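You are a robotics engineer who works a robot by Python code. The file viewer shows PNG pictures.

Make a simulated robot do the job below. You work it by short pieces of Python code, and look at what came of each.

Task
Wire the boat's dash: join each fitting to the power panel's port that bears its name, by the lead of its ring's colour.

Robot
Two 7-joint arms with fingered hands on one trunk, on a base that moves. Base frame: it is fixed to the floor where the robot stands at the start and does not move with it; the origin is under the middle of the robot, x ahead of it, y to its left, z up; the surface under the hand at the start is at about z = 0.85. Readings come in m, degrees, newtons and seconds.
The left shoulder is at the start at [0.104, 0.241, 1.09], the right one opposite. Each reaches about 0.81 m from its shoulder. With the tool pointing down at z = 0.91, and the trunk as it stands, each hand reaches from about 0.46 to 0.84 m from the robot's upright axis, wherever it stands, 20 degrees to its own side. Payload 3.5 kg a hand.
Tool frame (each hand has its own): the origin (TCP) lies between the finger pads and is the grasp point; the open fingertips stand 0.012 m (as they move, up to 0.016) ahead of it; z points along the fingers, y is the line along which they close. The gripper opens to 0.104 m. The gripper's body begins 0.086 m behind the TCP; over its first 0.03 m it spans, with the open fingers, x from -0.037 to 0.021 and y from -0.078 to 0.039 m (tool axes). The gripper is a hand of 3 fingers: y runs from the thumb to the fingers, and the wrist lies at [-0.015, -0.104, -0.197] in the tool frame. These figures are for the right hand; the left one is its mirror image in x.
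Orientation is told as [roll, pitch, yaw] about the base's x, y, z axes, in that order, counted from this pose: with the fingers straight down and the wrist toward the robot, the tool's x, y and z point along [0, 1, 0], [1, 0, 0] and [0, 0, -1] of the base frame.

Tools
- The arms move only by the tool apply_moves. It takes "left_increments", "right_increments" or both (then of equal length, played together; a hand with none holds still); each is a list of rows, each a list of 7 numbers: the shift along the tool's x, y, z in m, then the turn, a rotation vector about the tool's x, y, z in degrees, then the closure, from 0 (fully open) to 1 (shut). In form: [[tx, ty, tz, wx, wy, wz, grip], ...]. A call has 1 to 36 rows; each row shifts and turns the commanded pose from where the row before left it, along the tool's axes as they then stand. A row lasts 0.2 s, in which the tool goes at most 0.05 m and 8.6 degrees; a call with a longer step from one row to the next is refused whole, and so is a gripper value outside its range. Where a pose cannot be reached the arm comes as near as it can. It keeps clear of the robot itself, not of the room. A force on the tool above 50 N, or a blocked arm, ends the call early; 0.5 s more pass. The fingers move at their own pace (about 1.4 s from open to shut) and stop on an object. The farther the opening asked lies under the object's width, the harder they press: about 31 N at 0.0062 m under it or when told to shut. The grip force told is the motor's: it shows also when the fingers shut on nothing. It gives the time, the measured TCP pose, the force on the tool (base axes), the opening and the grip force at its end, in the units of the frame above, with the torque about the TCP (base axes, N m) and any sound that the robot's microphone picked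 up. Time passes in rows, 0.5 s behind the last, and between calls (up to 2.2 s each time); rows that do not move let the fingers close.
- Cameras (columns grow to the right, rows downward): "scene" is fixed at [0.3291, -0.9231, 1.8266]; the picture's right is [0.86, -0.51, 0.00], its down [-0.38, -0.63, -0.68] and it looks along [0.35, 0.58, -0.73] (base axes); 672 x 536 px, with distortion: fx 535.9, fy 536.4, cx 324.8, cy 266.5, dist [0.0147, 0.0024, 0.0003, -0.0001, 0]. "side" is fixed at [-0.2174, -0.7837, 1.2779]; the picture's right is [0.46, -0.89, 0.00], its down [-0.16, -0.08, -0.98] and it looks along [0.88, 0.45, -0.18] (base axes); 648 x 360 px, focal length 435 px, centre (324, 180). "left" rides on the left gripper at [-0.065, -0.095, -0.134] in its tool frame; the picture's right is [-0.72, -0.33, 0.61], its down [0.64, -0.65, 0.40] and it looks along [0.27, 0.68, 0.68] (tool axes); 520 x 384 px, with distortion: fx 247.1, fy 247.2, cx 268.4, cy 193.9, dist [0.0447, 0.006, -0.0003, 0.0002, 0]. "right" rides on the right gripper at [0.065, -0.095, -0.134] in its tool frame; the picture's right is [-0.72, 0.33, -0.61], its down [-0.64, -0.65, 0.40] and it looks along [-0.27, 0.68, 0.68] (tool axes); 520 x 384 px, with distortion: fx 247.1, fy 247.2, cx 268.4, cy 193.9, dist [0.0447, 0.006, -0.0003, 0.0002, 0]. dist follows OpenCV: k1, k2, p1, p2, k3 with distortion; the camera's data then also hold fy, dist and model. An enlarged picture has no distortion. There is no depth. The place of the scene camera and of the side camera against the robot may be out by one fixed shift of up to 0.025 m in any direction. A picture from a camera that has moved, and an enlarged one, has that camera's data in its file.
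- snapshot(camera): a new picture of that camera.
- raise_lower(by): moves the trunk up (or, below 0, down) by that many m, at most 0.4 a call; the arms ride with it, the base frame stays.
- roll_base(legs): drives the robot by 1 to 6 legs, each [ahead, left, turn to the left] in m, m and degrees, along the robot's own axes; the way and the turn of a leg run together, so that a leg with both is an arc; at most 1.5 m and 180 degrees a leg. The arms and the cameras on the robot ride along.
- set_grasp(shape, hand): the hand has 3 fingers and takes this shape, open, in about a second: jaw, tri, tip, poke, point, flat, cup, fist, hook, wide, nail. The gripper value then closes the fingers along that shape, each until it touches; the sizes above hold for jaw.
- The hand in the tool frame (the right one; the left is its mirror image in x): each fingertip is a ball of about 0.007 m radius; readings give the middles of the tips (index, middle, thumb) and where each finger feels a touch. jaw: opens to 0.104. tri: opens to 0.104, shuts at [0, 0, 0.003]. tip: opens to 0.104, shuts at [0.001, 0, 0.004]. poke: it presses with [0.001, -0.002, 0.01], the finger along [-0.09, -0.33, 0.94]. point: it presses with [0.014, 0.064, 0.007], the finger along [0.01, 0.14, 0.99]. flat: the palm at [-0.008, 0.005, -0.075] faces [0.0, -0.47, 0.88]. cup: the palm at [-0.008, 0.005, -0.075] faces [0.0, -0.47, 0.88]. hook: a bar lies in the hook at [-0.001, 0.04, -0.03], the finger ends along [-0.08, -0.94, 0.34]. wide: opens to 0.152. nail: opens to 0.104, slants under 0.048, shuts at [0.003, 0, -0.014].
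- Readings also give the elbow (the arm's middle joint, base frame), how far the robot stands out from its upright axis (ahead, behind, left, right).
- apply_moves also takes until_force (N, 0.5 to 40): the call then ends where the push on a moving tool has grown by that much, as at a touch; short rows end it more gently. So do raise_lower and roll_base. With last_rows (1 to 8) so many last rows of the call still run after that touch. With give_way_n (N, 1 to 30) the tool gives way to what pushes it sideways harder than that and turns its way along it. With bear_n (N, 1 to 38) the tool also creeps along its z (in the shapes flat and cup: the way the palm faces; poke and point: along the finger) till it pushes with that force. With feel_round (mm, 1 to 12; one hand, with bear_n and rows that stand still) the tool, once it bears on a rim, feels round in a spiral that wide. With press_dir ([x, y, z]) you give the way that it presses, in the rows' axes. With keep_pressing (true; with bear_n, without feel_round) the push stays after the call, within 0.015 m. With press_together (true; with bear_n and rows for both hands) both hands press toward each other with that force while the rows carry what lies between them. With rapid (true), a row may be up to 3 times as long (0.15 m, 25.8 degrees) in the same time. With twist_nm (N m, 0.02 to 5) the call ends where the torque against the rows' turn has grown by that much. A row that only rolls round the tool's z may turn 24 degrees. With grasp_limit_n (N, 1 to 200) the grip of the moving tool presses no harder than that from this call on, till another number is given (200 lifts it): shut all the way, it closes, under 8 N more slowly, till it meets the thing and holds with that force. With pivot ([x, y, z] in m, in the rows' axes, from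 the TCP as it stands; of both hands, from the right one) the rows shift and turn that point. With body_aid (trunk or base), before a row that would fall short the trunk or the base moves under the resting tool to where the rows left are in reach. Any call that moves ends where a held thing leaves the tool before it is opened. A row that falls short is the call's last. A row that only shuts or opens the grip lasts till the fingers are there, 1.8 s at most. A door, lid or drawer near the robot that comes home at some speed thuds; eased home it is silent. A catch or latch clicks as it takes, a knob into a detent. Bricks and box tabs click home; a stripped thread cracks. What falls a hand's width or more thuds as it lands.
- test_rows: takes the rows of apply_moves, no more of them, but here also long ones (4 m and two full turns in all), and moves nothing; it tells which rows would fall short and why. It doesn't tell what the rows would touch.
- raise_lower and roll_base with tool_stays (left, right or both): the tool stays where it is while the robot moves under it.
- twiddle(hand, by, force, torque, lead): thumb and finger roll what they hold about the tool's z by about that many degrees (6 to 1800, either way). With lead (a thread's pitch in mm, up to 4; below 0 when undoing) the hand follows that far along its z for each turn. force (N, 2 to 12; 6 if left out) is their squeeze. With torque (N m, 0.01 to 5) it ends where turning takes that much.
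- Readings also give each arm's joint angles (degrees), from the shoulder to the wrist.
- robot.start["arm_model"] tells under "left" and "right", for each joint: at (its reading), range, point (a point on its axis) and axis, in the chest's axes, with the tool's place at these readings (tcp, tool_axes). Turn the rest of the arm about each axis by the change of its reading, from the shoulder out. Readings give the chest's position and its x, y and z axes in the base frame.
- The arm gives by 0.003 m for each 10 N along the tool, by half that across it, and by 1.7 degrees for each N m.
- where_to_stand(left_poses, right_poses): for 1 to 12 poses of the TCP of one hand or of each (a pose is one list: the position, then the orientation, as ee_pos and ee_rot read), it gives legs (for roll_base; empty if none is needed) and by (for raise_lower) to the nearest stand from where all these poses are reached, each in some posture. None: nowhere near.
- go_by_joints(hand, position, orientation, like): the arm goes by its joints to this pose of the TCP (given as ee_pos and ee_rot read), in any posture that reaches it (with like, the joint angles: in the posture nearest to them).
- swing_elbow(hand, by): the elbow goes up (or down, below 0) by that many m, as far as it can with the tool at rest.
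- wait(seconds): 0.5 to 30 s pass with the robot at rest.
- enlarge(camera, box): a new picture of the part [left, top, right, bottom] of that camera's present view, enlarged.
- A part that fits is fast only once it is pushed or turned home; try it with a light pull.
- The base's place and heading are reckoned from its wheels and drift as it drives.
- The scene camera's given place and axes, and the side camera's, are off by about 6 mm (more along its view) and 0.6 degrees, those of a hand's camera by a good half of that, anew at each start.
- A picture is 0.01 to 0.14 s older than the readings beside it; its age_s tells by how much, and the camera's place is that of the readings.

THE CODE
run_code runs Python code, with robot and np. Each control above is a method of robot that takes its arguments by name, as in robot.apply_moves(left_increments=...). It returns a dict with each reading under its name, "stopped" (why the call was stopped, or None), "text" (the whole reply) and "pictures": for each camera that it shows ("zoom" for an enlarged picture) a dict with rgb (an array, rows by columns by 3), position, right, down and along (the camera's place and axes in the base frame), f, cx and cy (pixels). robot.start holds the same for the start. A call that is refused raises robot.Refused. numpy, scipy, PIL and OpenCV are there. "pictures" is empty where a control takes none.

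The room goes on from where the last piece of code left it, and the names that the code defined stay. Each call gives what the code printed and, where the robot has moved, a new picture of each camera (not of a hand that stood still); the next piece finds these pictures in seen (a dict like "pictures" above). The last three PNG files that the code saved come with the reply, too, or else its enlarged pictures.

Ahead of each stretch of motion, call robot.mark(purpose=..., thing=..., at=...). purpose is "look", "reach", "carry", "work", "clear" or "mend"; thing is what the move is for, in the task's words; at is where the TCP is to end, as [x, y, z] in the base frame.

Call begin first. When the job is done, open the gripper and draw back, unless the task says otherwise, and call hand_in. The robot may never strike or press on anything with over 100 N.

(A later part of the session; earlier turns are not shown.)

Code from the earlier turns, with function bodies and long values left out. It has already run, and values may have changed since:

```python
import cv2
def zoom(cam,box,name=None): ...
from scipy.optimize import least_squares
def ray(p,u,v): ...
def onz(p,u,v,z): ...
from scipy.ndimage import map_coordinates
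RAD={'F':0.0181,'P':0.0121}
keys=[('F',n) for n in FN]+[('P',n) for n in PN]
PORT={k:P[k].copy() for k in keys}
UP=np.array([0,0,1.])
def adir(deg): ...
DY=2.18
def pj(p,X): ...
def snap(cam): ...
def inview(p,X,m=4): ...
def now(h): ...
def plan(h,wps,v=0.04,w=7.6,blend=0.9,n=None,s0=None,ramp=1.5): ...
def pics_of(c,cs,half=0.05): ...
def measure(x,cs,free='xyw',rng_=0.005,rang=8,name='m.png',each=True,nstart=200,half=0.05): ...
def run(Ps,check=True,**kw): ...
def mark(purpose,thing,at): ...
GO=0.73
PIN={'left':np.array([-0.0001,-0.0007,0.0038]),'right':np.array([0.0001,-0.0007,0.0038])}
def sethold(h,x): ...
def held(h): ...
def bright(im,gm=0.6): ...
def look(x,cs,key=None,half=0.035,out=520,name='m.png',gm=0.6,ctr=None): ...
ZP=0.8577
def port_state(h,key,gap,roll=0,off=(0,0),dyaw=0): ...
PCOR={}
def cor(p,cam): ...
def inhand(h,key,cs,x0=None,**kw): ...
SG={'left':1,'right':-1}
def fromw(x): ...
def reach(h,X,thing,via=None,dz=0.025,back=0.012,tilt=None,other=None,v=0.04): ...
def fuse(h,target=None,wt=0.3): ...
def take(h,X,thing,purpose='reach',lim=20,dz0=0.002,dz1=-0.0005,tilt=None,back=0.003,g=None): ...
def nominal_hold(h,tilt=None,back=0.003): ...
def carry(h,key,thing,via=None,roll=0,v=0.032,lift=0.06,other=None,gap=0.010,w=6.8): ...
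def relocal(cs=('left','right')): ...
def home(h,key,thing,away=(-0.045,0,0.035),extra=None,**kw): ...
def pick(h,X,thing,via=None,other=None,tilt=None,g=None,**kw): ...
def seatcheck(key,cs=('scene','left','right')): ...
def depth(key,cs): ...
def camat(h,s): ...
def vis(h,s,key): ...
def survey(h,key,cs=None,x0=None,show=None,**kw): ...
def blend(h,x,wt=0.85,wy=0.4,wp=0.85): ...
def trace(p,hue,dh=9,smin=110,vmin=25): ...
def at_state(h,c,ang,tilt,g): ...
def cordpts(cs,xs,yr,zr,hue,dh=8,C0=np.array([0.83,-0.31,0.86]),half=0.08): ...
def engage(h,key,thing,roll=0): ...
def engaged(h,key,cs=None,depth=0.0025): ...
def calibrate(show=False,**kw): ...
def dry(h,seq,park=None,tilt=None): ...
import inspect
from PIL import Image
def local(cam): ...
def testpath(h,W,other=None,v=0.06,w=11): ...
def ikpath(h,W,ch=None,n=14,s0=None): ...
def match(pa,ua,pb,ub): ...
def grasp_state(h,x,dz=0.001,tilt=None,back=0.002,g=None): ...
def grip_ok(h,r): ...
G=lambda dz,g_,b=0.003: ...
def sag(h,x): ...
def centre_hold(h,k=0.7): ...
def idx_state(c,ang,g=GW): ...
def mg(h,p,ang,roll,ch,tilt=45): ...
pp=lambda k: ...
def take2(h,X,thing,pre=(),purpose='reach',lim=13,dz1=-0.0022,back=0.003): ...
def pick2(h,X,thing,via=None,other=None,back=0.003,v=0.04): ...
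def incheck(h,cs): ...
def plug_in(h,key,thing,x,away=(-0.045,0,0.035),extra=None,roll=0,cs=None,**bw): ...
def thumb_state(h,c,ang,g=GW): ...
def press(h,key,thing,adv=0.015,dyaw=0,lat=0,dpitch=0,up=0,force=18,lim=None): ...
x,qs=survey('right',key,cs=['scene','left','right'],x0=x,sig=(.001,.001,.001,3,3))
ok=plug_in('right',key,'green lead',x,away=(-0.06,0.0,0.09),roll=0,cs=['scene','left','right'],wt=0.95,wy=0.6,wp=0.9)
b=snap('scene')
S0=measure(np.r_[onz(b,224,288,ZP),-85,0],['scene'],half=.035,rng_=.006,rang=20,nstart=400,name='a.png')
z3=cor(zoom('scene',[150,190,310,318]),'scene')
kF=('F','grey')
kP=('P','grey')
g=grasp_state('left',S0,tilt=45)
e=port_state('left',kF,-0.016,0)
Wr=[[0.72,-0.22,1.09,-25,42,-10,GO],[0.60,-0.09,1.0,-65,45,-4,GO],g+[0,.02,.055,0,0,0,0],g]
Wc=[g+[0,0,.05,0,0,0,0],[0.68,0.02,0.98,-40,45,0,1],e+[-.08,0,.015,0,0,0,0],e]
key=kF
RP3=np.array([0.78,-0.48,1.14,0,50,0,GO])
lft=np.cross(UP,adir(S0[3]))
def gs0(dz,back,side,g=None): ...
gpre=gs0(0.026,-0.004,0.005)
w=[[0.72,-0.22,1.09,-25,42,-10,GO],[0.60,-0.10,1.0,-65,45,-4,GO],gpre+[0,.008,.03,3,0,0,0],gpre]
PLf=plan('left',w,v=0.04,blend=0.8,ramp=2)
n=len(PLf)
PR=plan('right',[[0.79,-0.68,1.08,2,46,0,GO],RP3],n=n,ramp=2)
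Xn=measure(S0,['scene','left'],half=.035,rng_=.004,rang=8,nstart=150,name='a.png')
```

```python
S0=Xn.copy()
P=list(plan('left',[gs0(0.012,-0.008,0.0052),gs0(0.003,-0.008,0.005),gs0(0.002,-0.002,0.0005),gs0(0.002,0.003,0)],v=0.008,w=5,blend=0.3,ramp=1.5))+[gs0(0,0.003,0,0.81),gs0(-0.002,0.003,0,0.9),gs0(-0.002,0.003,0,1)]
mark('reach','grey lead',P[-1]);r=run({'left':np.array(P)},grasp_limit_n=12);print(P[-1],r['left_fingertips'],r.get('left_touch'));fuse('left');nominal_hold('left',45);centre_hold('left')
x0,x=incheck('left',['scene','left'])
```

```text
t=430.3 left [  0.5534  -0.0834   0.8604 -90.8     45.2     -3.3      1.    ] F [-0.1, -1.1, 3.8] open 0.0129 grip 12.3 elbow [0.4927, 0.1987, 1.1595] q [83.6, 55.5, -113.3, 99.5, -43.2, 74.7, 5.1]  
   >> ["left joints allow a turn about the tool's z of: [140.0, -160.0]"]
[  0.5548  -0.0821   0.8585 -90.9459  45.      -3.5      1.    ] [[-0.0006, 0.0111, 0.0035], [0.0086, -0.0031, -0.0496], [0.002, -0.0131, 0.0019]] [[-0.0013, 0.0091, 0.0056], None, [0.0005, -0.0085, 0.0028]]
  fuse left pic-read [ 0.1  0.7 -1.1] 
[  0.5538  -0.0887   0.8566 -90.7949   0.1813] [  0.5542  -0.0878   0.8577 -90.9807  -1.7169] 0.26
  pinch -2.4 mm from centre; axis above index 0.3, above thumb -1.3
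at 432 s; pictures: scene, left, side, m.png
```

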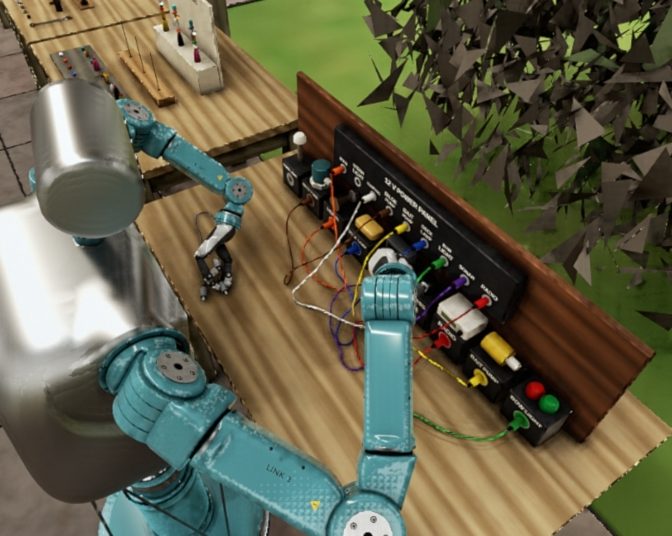

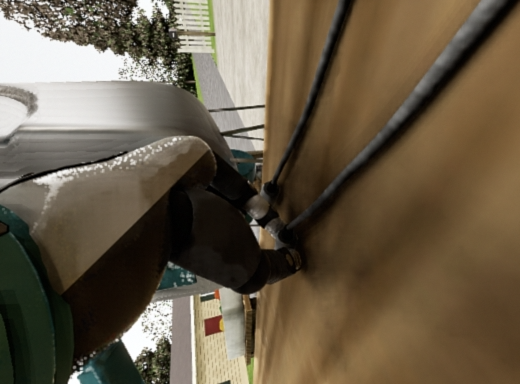

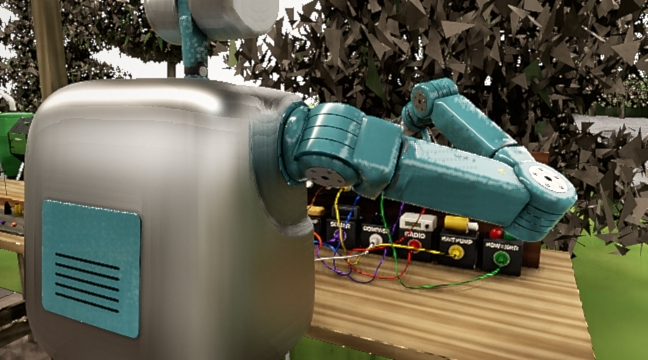

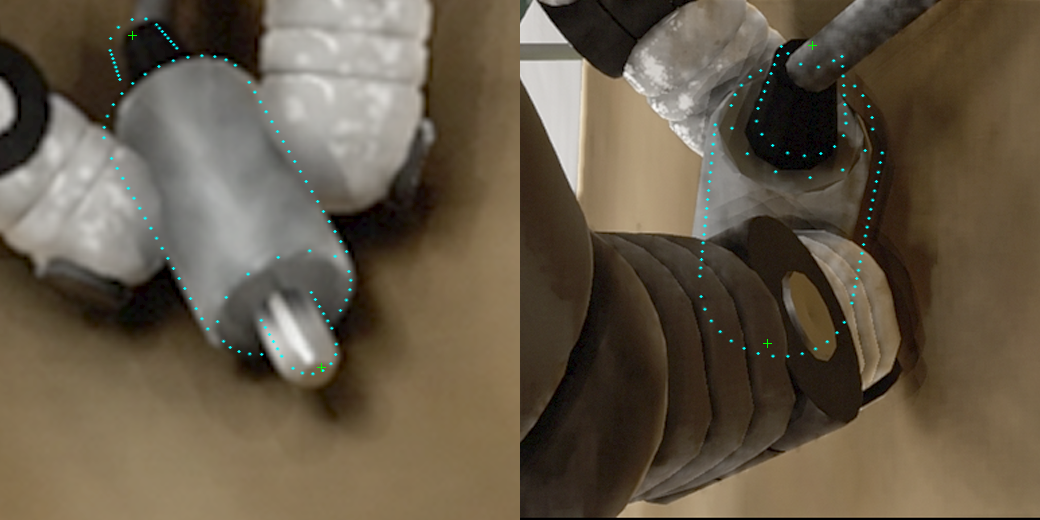

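```python
def carry2(h,key,thing,via,roll=0,gap=0.008,lift=0.045,lim=8,v=0.032):
    e=port_state(h,key,gap,roll,dyaw=-1*SG[h]);s=now(h)
    pre=e+np.r_[-adir(DY)*.05+UP*(0.012 if key[0]=='F' else 0.004),0,0,0,0]
    P=np.vstack([s+[0,0,0.0005,0,0,0,0],plan(h,[s+[0,0,lift,0,0,0,0]]+list(via)+[pre,e],v=v,w=7.2,blend=0.8,ramp=2.5)])
    mark('carry',thing,e);r=run({h:P},grasp_limit_n=lim);print('   target',e,r[h+'_fingertips'],r.get(h+'_touch'));fuse(h,e);return r
sethold('left',0.4*x+0.6*x0)
r=carry2('left',key,'grey lead',[[0.68,0.0,0.975,-45,45,0,1]])
if grip_ok('left',r): x,qs=survey('left',key,cs=['scene','left','right']);sag('left',x)
```

```text
t=436.1 left [ 0.8338  0.1554  0.8956  1.1    45.6     0.3     1.    ] F [0.2, -0.5, -0.3] open 0.0103 grip 3.4 elbow [0.4505, 0.225, 1.1685] q [83.2, 65.2, -104.6, 67.6, -16.7, 39.5, 28.0]  
   >> ["left joints allow a turn about the tool's z of: [190.0, -70.0]"]
   target [ 0.8325  0.1557  0.8949  1.1844 45.7623 -0.0069  1.    ] [[-0.0015, 0.0125, 0.0046], [0.0093, -0.0032, -0.0547], [0.0017, -0.0139, 0.0039]] [[-0.0002, 0.0072, 0.0041], None, [0.0015, -0.0079, 0.0029]]
  fuse left pic-read [ 0.1  0.  -0.3] ('tgt-read', array([-1.3,  0.3, -0.7]))
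  no local rings left
  local right 2 [-0.1  0.3  0.4] [ 0.05 -0.1  -0.  ]
  no local rings left
  local right 2 [-0.1  0.3  0.4] [ 0.05 -0.1  -0.  ]
  prior
  tip [-7.1 -0.2  0.3] cone [-54.1   0.6   0.4] yaw -1.0 pitch -0.1
  fit 0.22
  tip [-4.3 -2.2  0.2] cone [-51.3  -0.9   0.4] yaw -1.6 pitch -0.3
  pinch -5.1 mm from centre; axis above index 1.6, above thumb -1.2
at 436 s; pictures: scene, left, side, m.png
```

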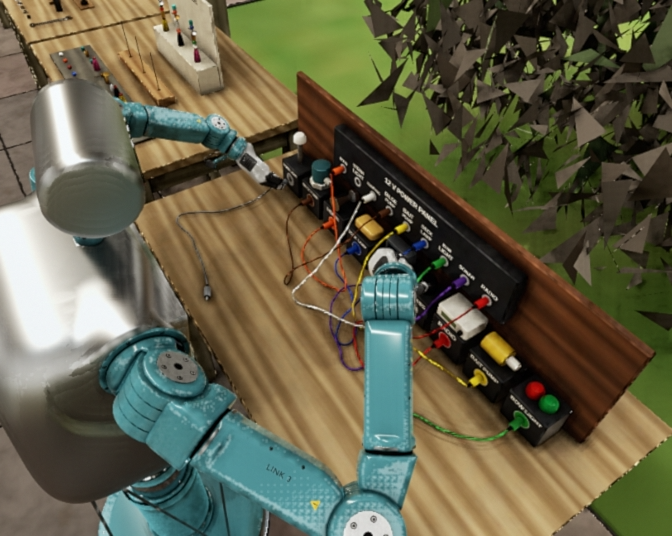

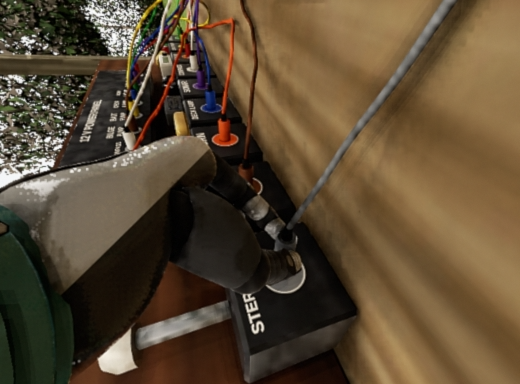

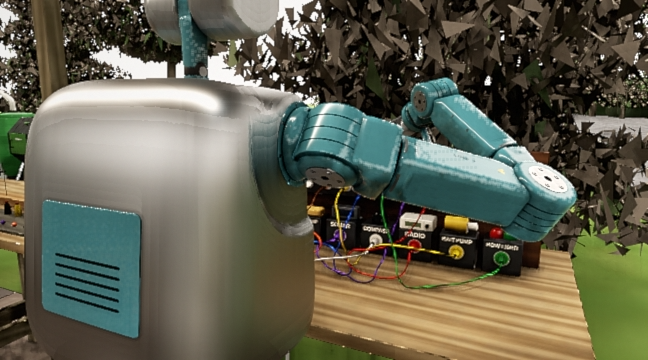

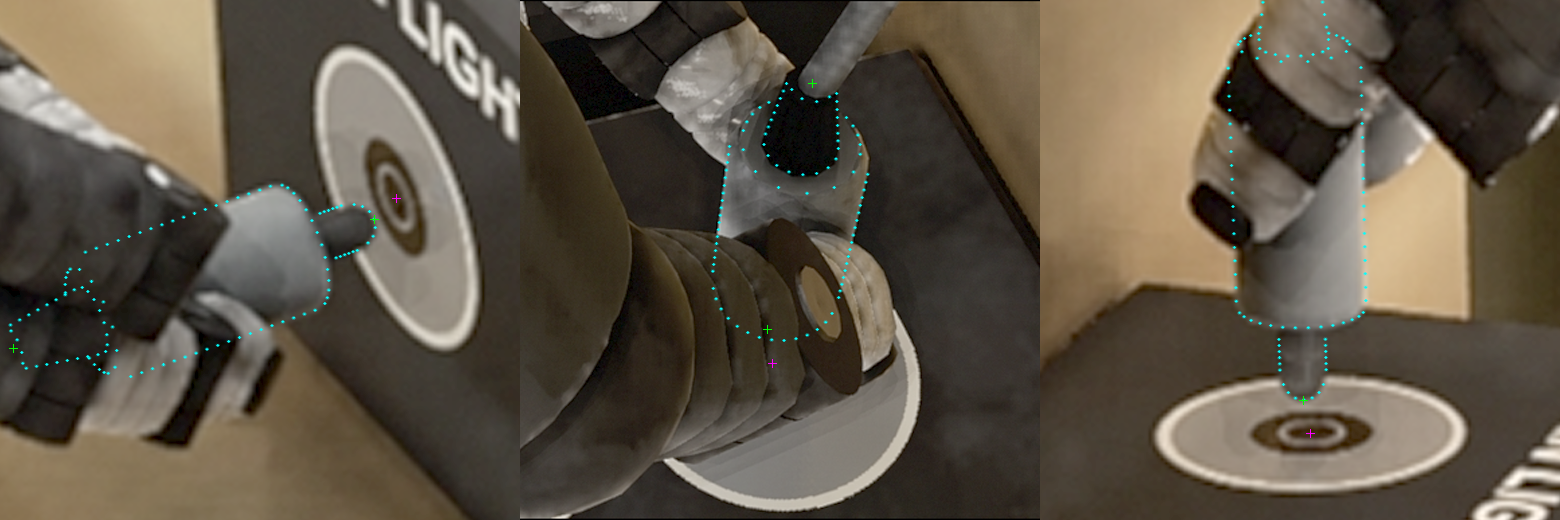

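```python
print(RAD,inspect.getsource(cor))
def ring_arc(p,k,search=0.003,n=120):
    A=adir(DY);L=np.cross(UP,A);G=cv2.GaussianBlur(p['rgb'].astype(np.float32).min(2),(0,0),0.8);out=[]
    for th in np.linspace(0,2*np.pi,n,endpoint=False):
        u=L*np.cos(th)+UP*np.sin(th);rr=RAD[k[0]]+np.linspace(-search,search,121);uv=pj(p,PORT[k]+rr[:,None]*u)-.5
        if uv.min()<1 or uv[:,0].max()>G.shape[1]-2 or uv[:,1].max()>G.shape[0]-2: continue
        v=map_coordinates(G,[uv[:,1],uv[:,0]],order=1);d=-np.gradient(v);i=d.argmax()
        if 8<i<110 and v[max(0,i-14):i].max()>60 and v[i+8:i+20].mean()<0.4*v[max(0,i-14):i].max():
            w=np.clip(d[i-6:i+7],0,None);j=(w*np.arange(i-6,i+7)).sum()/w.sum();out.append(np.r_[np.interp(j,range(121),uv[:,0]),np.interp(j,range(121),uv[:,1])]+.5)
    return np.array(out)
def ring_resid(p,k,U,t):
    A=adir(DY);res=[]
    for u in U:
        o,d=ray(p,*u);o=o+t;X=o+d*((PORT[k]-o)@A)/(d@A);res.append(np.linalg.norm(X-PORT[k])-RAD[k[0]])
    return np.array(res)
def arc_local(cam,ks,sig=0.002):
    PCOR.pop(cam,None);obs=[];ims=[]
    for k in ks:
        ps=pics_of(PORT[k],[cam],0.03)
        if not ps: continue
        U=ring_arc(ps[0],k)
        if len(U)>15: obs.append((ps[0],k,U))
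    f=lambda t:np.r_[np.concatenate([ring_resid(p,k,U,t)/0.0001/np.sqrt(len(U)/12) for p,k,U in obs]),t/sig]
    t=least_squares(f,np.zeros(3),loss='cauchy',f_scale=0.7,x_scale=1e-3).x
    for p,k,U in obs:
        e=ring_resid(p,k,U,t);im=bright(p['rgb'],0.6);print(k,len(U),(abs(e)<2e-4).sum(),np.median(abs(e))*1e3)
        for u,ee in zip(U,e): cv2.circle(im,(int(u[0]),int(u[1])),2,(0,255,0) if abs(ee)<2e-4 else (255,0,0),-1)
        ims.append(im)
    Image.fromarray(np.hstack(ims)).save('arc.png');print('  arc',cam,(t*1e3).round(2))
    PCOR[cam]=(snap(cam)['raw'][0],t,np.zeros(3));return t
t=arc_local('left',[('F','grey'),('F','orange'),('F','brown')])
x=inhand('left',key,['scene','left','right'],x0=held('left')+np.r_[t,0,0],sig=(.002,.002,.002,3,3));qs=look(x,['scene','left','right'],key,half=0.03)
```

```text
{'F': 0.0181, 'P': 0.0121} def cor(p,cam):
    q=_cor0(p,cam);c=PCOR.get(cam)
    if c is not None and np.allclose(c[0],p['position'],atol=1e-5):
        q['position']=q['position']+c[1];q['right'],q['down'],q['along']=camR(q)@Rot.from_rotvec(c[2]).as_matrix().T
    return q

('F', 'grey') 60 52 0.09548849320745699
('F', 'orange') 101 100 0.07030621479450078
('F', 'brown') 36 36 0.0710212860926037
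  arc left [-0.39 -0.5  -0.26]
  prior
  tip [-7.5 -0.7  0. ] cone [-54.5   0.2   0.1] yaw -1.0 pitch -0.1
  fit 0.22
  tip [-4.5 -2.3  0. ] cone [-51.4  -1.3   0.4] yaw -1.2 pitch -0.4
at 436 s; pictures: arc.png, m.png
```

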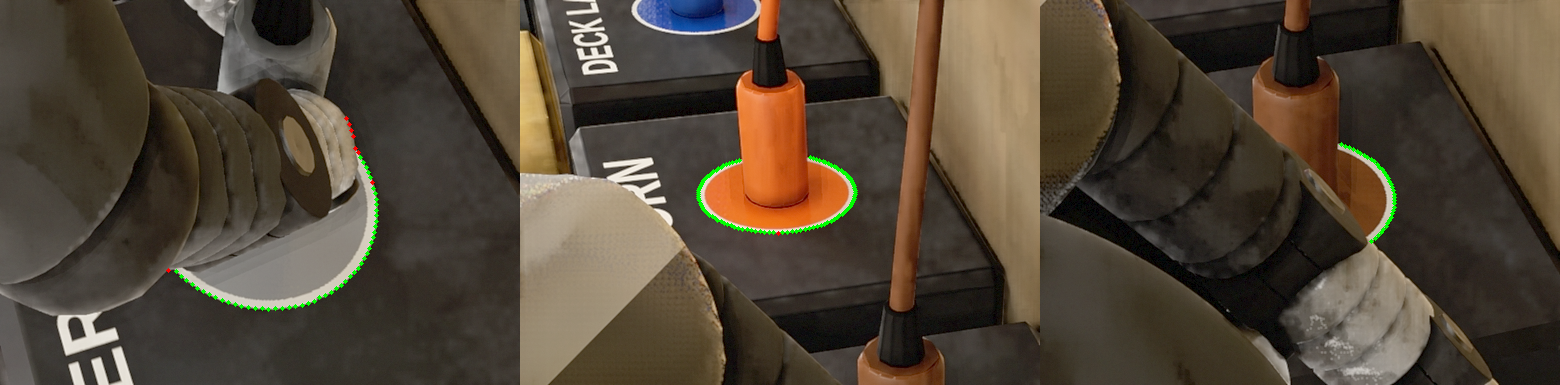

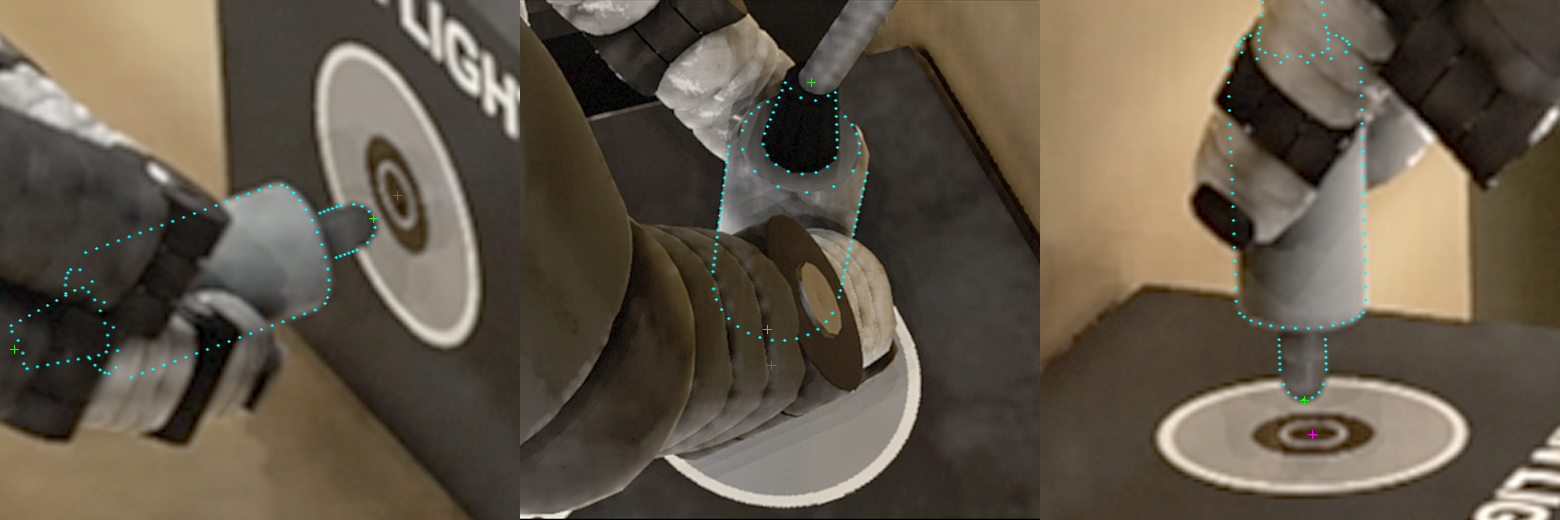

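```python
PLIM=16
_relocal=relocal
def relocal(cs=('left','right')):
    _relocal(cs)
    for c in cs:
        if c not in PCOR:
            try:
                cp=snap(c)['position'];ks=sorted([k for k in keys if k[0]=='F' and inview(snap(c),PORT[k],12) is not None],key=lambda k:np.linalg.norm(PORT[k]-cp))[:3];arc_local(c,ks)
            except Exception as ex: print('  no arcs',c,ex)
fuse('left')
ok=plug_in('left',key,'grey lead',x,away=(-0.06,0.0,0.08),roll=0,cs=['scene','left','right'],wt=0.95,wy=0.6,wp=0.9);print(ok)
if ok: relocal();depth(key,['scene','left','right']);seatcheck(key)
```

```text
fuse left pic-read [ 0.3 -0.2 -0.1] 
  tip [-4.6 -2.2  0. ] cone [-51.6  -1.3   0.3] yaw -1.1 pitch -0.4
t=438.0 left [ 0.8413  0.1585  0.8959  0.8    45.9     0.1     1.    ] F [-3.0, -0.4, -0.4] open 0.0106 grip 8.7 elbow [0.4587, 0.2186, 1.1631] q [82.1, 63.3, -103.4, 63.6, -15.6, 41.7, 26.5]  
   >> ["left joints allow a turn about the tool's z of: [190.0, -80.0]"]
tip rel. port [3.2 0.4 0.9] [[-0.0009, 0.0107, 0.0035], [0.0086, -0.0035, -0.0554], [0.0017, -0.0139, 0.0039]] [0.01, 0.05, -0.02]
  no local rings left
  local right 2 [-0.   0.2  0.3] [ 0.04 -0.09 -0.  ]
('F', 'grey') 62 54 0.08939345327194613
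('F', 'brown') 39 39 0.013752690640522758
('F', 'orange') 104 102 0.0776965986301302
  arc left [0.71 0.21 0.8 ]
  prior
  tip [2.5 0.  0. ] cone [-44.5   0.    0. ] yaw 0.0 pitch 0.0
  fit 0.18
  tip [ 1.9  1.  -0.3] cone [-45.    4.1  -2.1] yaw -3.8 pitch 2.2
t=439.9 left [ 0.851   0.1567  0.8947  1.2    44.1    -0.1     1.    ] F [-16.3, -1.4, 2.0] open 0.0102 grip 16.0 elbow [0.4742, 0.213, 1.1627] q [83.1, 60.4, -104.2, 59.4, -16.4, 43.7, 29.6]  
   >> ["left joints allow a turn about the tool's z of: [200.0, -70.0]", 'heard: snap']
[0.02, 0.04, 0.01] [[-0.0011, 0.0103, 0.0034], [0.0089, -0.0019, -0.0581], [0.001, -0.0124, 0.0032]] [[-0.0004, 0.0065, 0.0033], None, [-0.0005, -0.0081, 0.0032]]
t=442.7 left [ 0.787   0.1543  0.9747  1.6    44.5    -0.1     0.73  ] F [-1.4, 0.0, 0.1] open 0.0287 grip 0.1 elbow [0.3872, 0.2534, 1.2028] q [98.6, 79.3, -108.5, 87.2, -33.3, 39.9, 47.8]  
   >> ["left joints allow a turn about the tool's z of: [190.0, -40.0]"]
  fuse left pic-read [-0.4  2.5 -0.7] 
True
  no local rings left
  local right 1 [0.  0.1 0.3] [ 0.08 -0.05  0.  ]
('F', 'grey') 104 102 0.050435005071415226
('F', 'brown') 102 102 0.032101354928320766
('F', 'orange') 102 94 0.0976037890766876
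  arc left [ 0.58 -1.64  0.46]
('F', 'grey') ['scene', 'left', 'right'] 0.39  tip [8.8 0.1 0.2] cone [-38.1   0.8   0.2] yaw -0.8 pitch -0.1
at 443 s; pictures: scene, left, side, m.png, arc.png, seat.png
```

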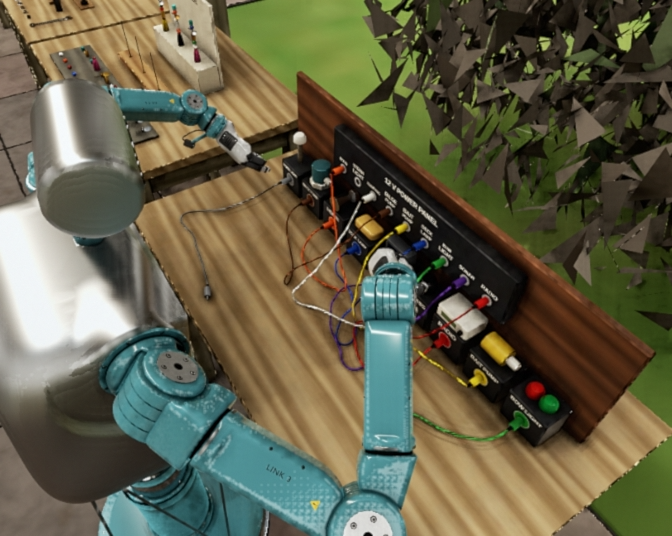

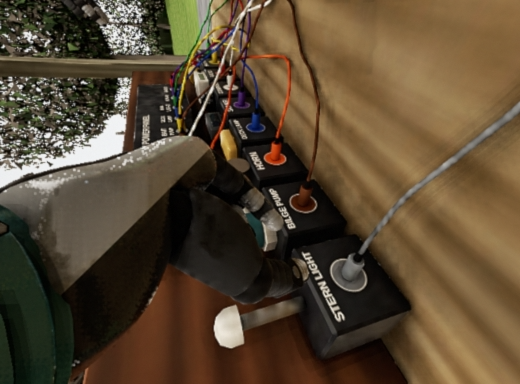

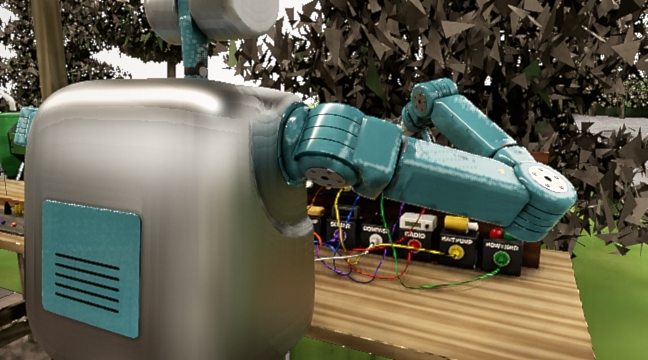

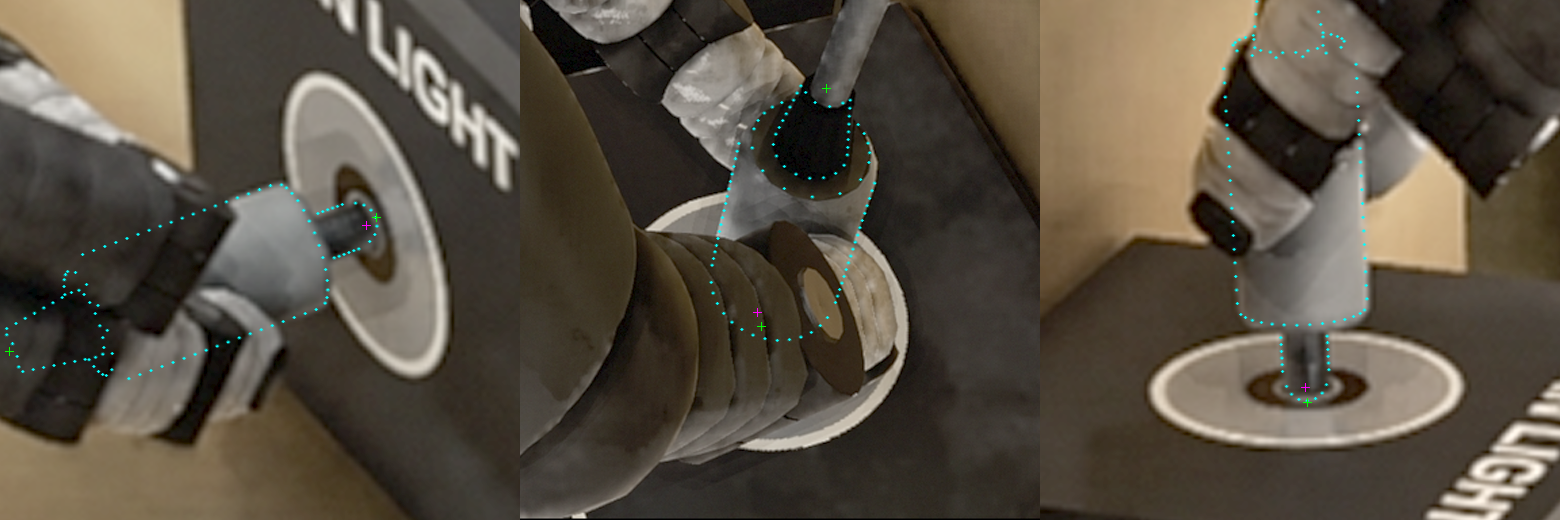

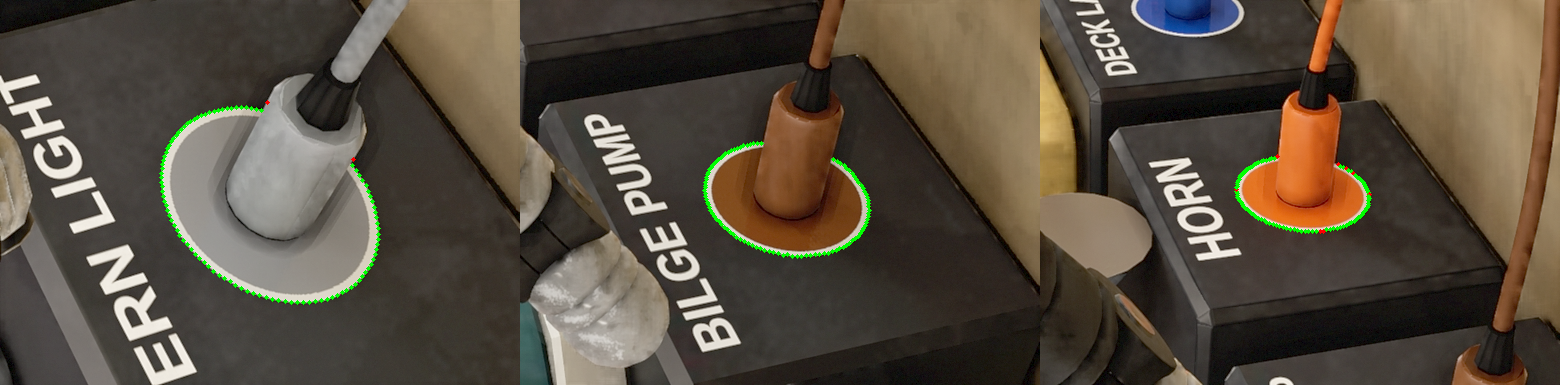

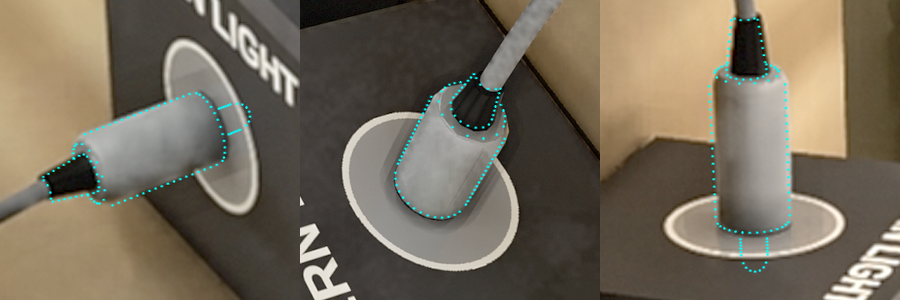

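```python
key=kP;b=snap('scene')
S1=measure(np.r_[onz(b,207,291,ZP),-102,0],['scene'],half=.035,rng_=.006,rang=20,nstart=400,name='b.png')
nominal_hold('left',45);g=grasp_state('left',S1,tilt=45);e=port_state('left',key,-0.016,0)
Wr=[[0.68,0.06,1.0,-38,45,-2,GO],[0.56,-0.04,0.97,-82,45,-3,GO],g+[0.005,.02,.055,0,0,0,0],g]
Wc=[g+[0,0,.05,0,0,0,0],[0.62,-0.09,1.0,-60,45,0,1],[0.75,-0.085,1.05,-18,45,0,1],e+[-.07,0,.005,0,0,0,0],e]
print(testpath('left',Wr+Wc));ikpath('left',Wr+Wc,n=18)
```

```text
all ['scene'] [   0.5165   -0.0834    0.8577 -112.827     0.    ] 0.52
every row is in reach
left 
margin 25.327661190881614
[ 0.76  0.13  0.98 -9.   44.66 -0.54] [ 68.  81. -72.  90. -40.  51.  47.]
[  0.72   0.09   0.99 -24.1   44.84  -1.3 ] [ 72.  82. -76.  93. -36.  62.  39.]
[  0.68   0.06   1.   -39.2   45.    -2.03] [ 88.  82. -93.  97. -34.  71.  32.]
[  0.64   0.02   0.99 -54.3   45.    -2.37] [ 64.  79. -67. 101. -39.  80.  29.]
[  0.59  -0.01   0.98 -69.41  45.    -2.71] [ 90.  76. -99. 106. -37.  82.  21.]
[  0.56  -0.04   0.97 -84.52  45.    -3.04] [ 84.  71. -95. 110. -42.  87.  19.]
[  0.54  -0.05   0.94 -99.63  45.    -3.29] [  92.   62. -109.  107.  -44.   89.    9.]
[   0.52   -0.06    0.91 -112.83   45.     -3.5 ] [  95.   52. -119.  105.  -46.   88.    0.]
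[   0.52   -0.08    0.89 -112.83   45.     -3.5 ] [  84.   52. -108.  105.  -51.   90.    5.]
[   0.54   -0.08    0.93 -100.84   45.     -2.71] [ 83.  59. -99. 108. -47.  88.  14.]
[  0.57  -0.08   0.96 -85.76  45.    -1.71] [ 78.  64. -88. 110. -45.  83.  24.]
[  0.6   -0.09   0.98 -70.68  45.    -0.71] [ 73.  69. -78. 113. -45.  75.  35.]
[  0.63  -0.09   1.01 -55.59  45.     0.  ] [ 70.  71. -69. 116. -48.  66.  48.]
[  0.68  -0.09   1.02 -40.48  45.     0.  ] [ 71.  71. -67. 116. -53.  56.  62.]
[  0.73  -0.09   1.04 -25.37  45.     0.  ] [ 59.  65. -48. 116. -71.  55.  85.]
[  0.79  -0.09   1.04 -10.25  45.     0.  ] [ 58.  56. -44. 112. -92.  55. 105.]
[ 0.86 -0.09  1.03  2.15 45.    0.  ] [  68.   48.  -55.  100. -105.   49.  118.]
[ 0.92 -0.09  1.03  2.15 45.    0.  ] [  72.   39.  -56.   84. -100.   50.  107.]
at 443 s; pictures: scene, side, b.png
```

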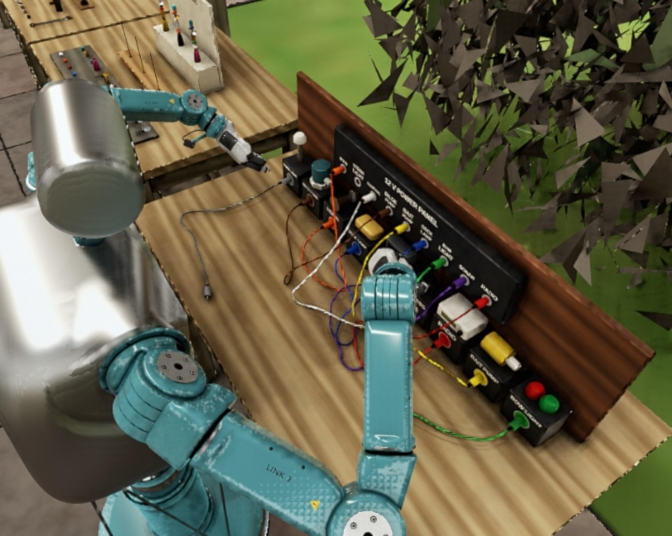

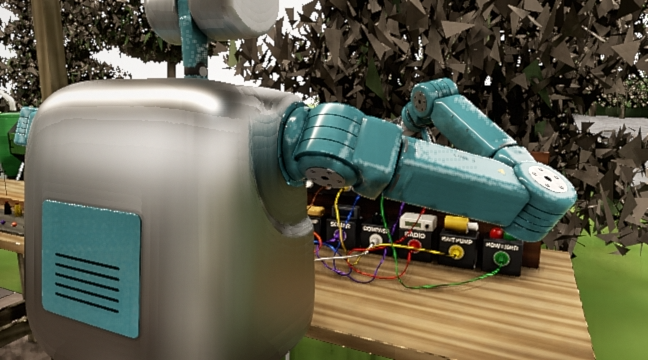

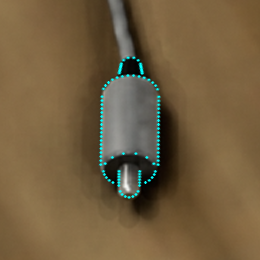

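```python
okp=pick2('left',S1,'grey lead',via=[[0.68,0.06,1.0,-38,45,-2,GO],[0.56,-0.04,0.97,-82,45,-3,GO]]);print(okp)
if okp: x0,x=incheck('left',['scene','left'])
```

```text
t=446.6 left [   0.5219   -0.0715    0.887  -112.9      45.4      -3.7       0.73  ] F [-0.6, -0.2, 0.7] open 0.0287 grip 0.0 elbow [0.5154, 0.1845, 1.1686] q [89.6, 50.7, -116.1, 102.9, -48.0, 87.3, 0.3]  
   >> ["left joints allow a turn about the tool's z of: [160.0, -170.0]"]
   target [   0.5214   -0.0696    0.8855 -112.827    45.       -3.5       0.73  ]
  fuse left pic-read [-0.3 -0.  -0.8] ('tgt-read', array([-0.5,  1.9, -1.5]))
  own camera: along 0.2 across -0.9 yaw -0.1 score 0.43
t=449.1 left [   0.516    -0.0787    0.8623 -112.8      45.       -3.5       1.    ] F [0.2, -0.8, 6.8] open 0.0102 grip 13.3 elbow [0.5219, 0.1723, 1.1588] q [86.1, 48.5, -116.5, 101.0, -49.8, 84.4, -0.4]  
   >> ["left joints allow a turn about the tool's z of: [160.0, -180.0]"]
   target [   0.5177   -0.0779    0.8583 -112.827    45.       -3.5       1.    ] [[-0.0019, 0.0097, 0.0037], [0.008, -0.0041, -0.0512], [0.0007, -0.0129, 0.0031]] [[-0.0039, 0.0078, 0.0074], None, [0.0003, -0.0076, 0.0028]]
  fuse left pic-read [ 0.9 -0.2 -2. ] 
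True
[   0.515    -0.0843    0.8579 -112.8561    0.0255] [   0.516    -0.0835    0.8581 -113.4155   -0.1794] 0.25
  pinch -2.6 mm from centre; axis above index 0.2, above thumb -0.6
at 449 s; pictures: scene, left, side, pre.png, m.png
```

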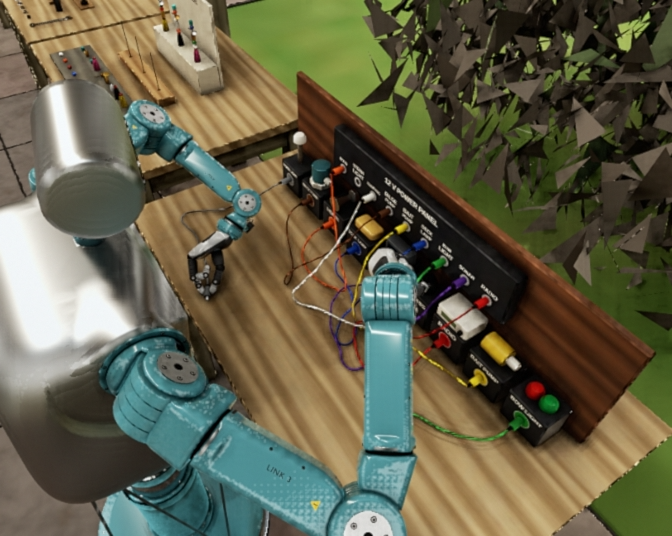

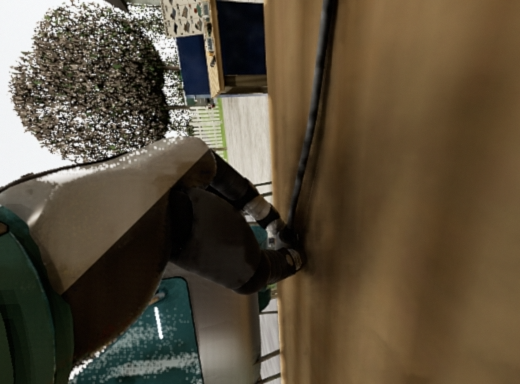

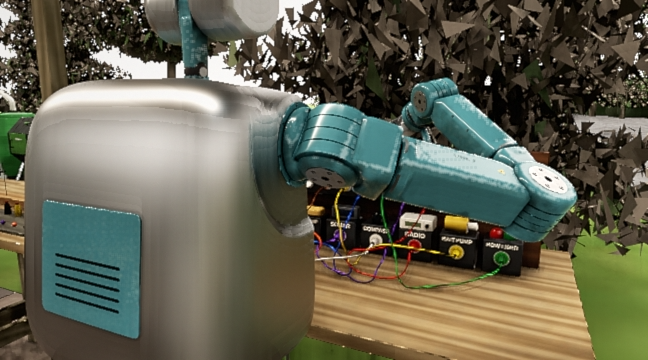

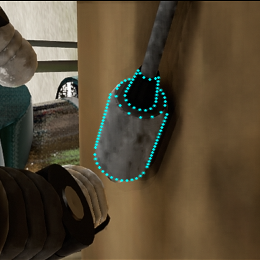

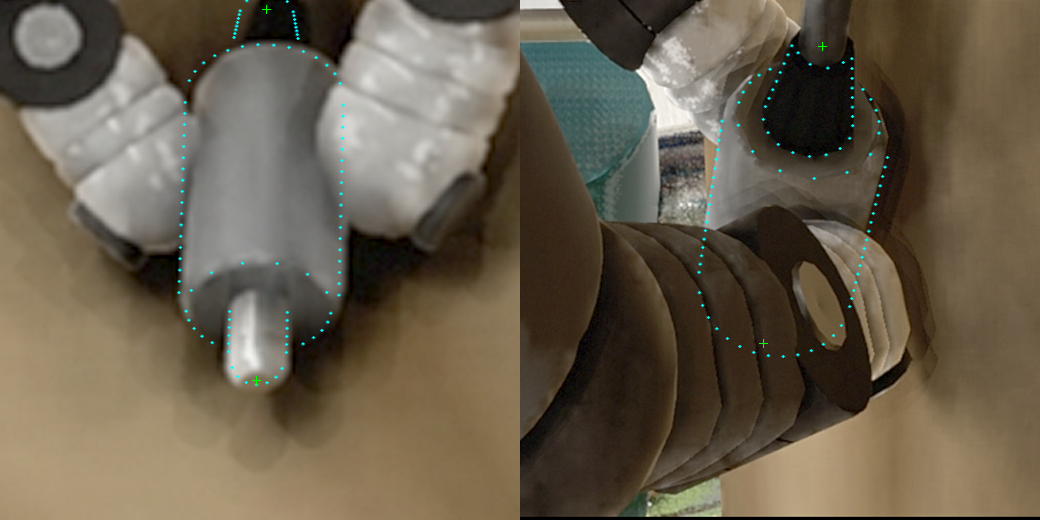

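```python
sethold('left',0.5*(x+x0))
r=carry2('left',key,'grey lead',[[0.62,-0.085,1.0,-60,45,0,1],[0.75,-0.08,1.05,-18,45,0,1]],gap=0.009,lim=8.5)
if grip_ok('left',r): x,qs=survey('left',key,cs=['scene','left','right'],sig=(.002,.002,.002,3,4));sag('left',x)
```

```text
t=454.0 left [ 0.8911 -0.0895  1.0282  1.7    45.2     0.1     1.    ] F [0.4, 0.7, -0.3] open 0.0099 grip 4.3 elbow [0.5389, 0.161, 1.2645] q [112.4, 44.2, -120.4, 90.7, -62.0, 15.9, 101.7]  
   >> ["left joints allow a turn about the tool's z of: [240.0, -200.0]"]
   target [ 0.8909 -0.089   1.0285  1.4248 45.1197 -0.0013  1.    ] [[-0.0004, 0.0107, 0.0038], [0.0087, -0.0028, -0.0582], [0.0018, -0.0138, 0.0031]] [[-0.0003, 0.0064, 0.0043], None, [0.001, -0.0083, 0.0029]]
  fuse left pic-read [-0.1  2.5 -1.8] ('tgt-read', array([-0.2,  0.5,  0.3]))
  no local rings left
  local right 1 [0.  0.1 0.3] [ 0.07 -0.04 -0.  ]
('F', 'orange') 104 101 0.03969034887083521
('F', 'blue') 85 79 0.05756646497802331
('F', 'purple') 98 91 0.05750396658005599
  arc left [ 1.11 -0.86  0.42]
  prior
  tip [-8.9  0.8 -0.9] cone [-55.9   1.4  -0.9] yaw -0.8 pitch 0.1
  fit 0.19
  tip [-6.5 -1.1  2.8] cone [-52.8   1.9  -4.2] yaw -3.7 pitch 8.6
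  pinch -4.8 mm from centre; axis above index -0.5, above thumb -2.6
at 454 s; pictures: scene, left, side, arc.png, m.png
```

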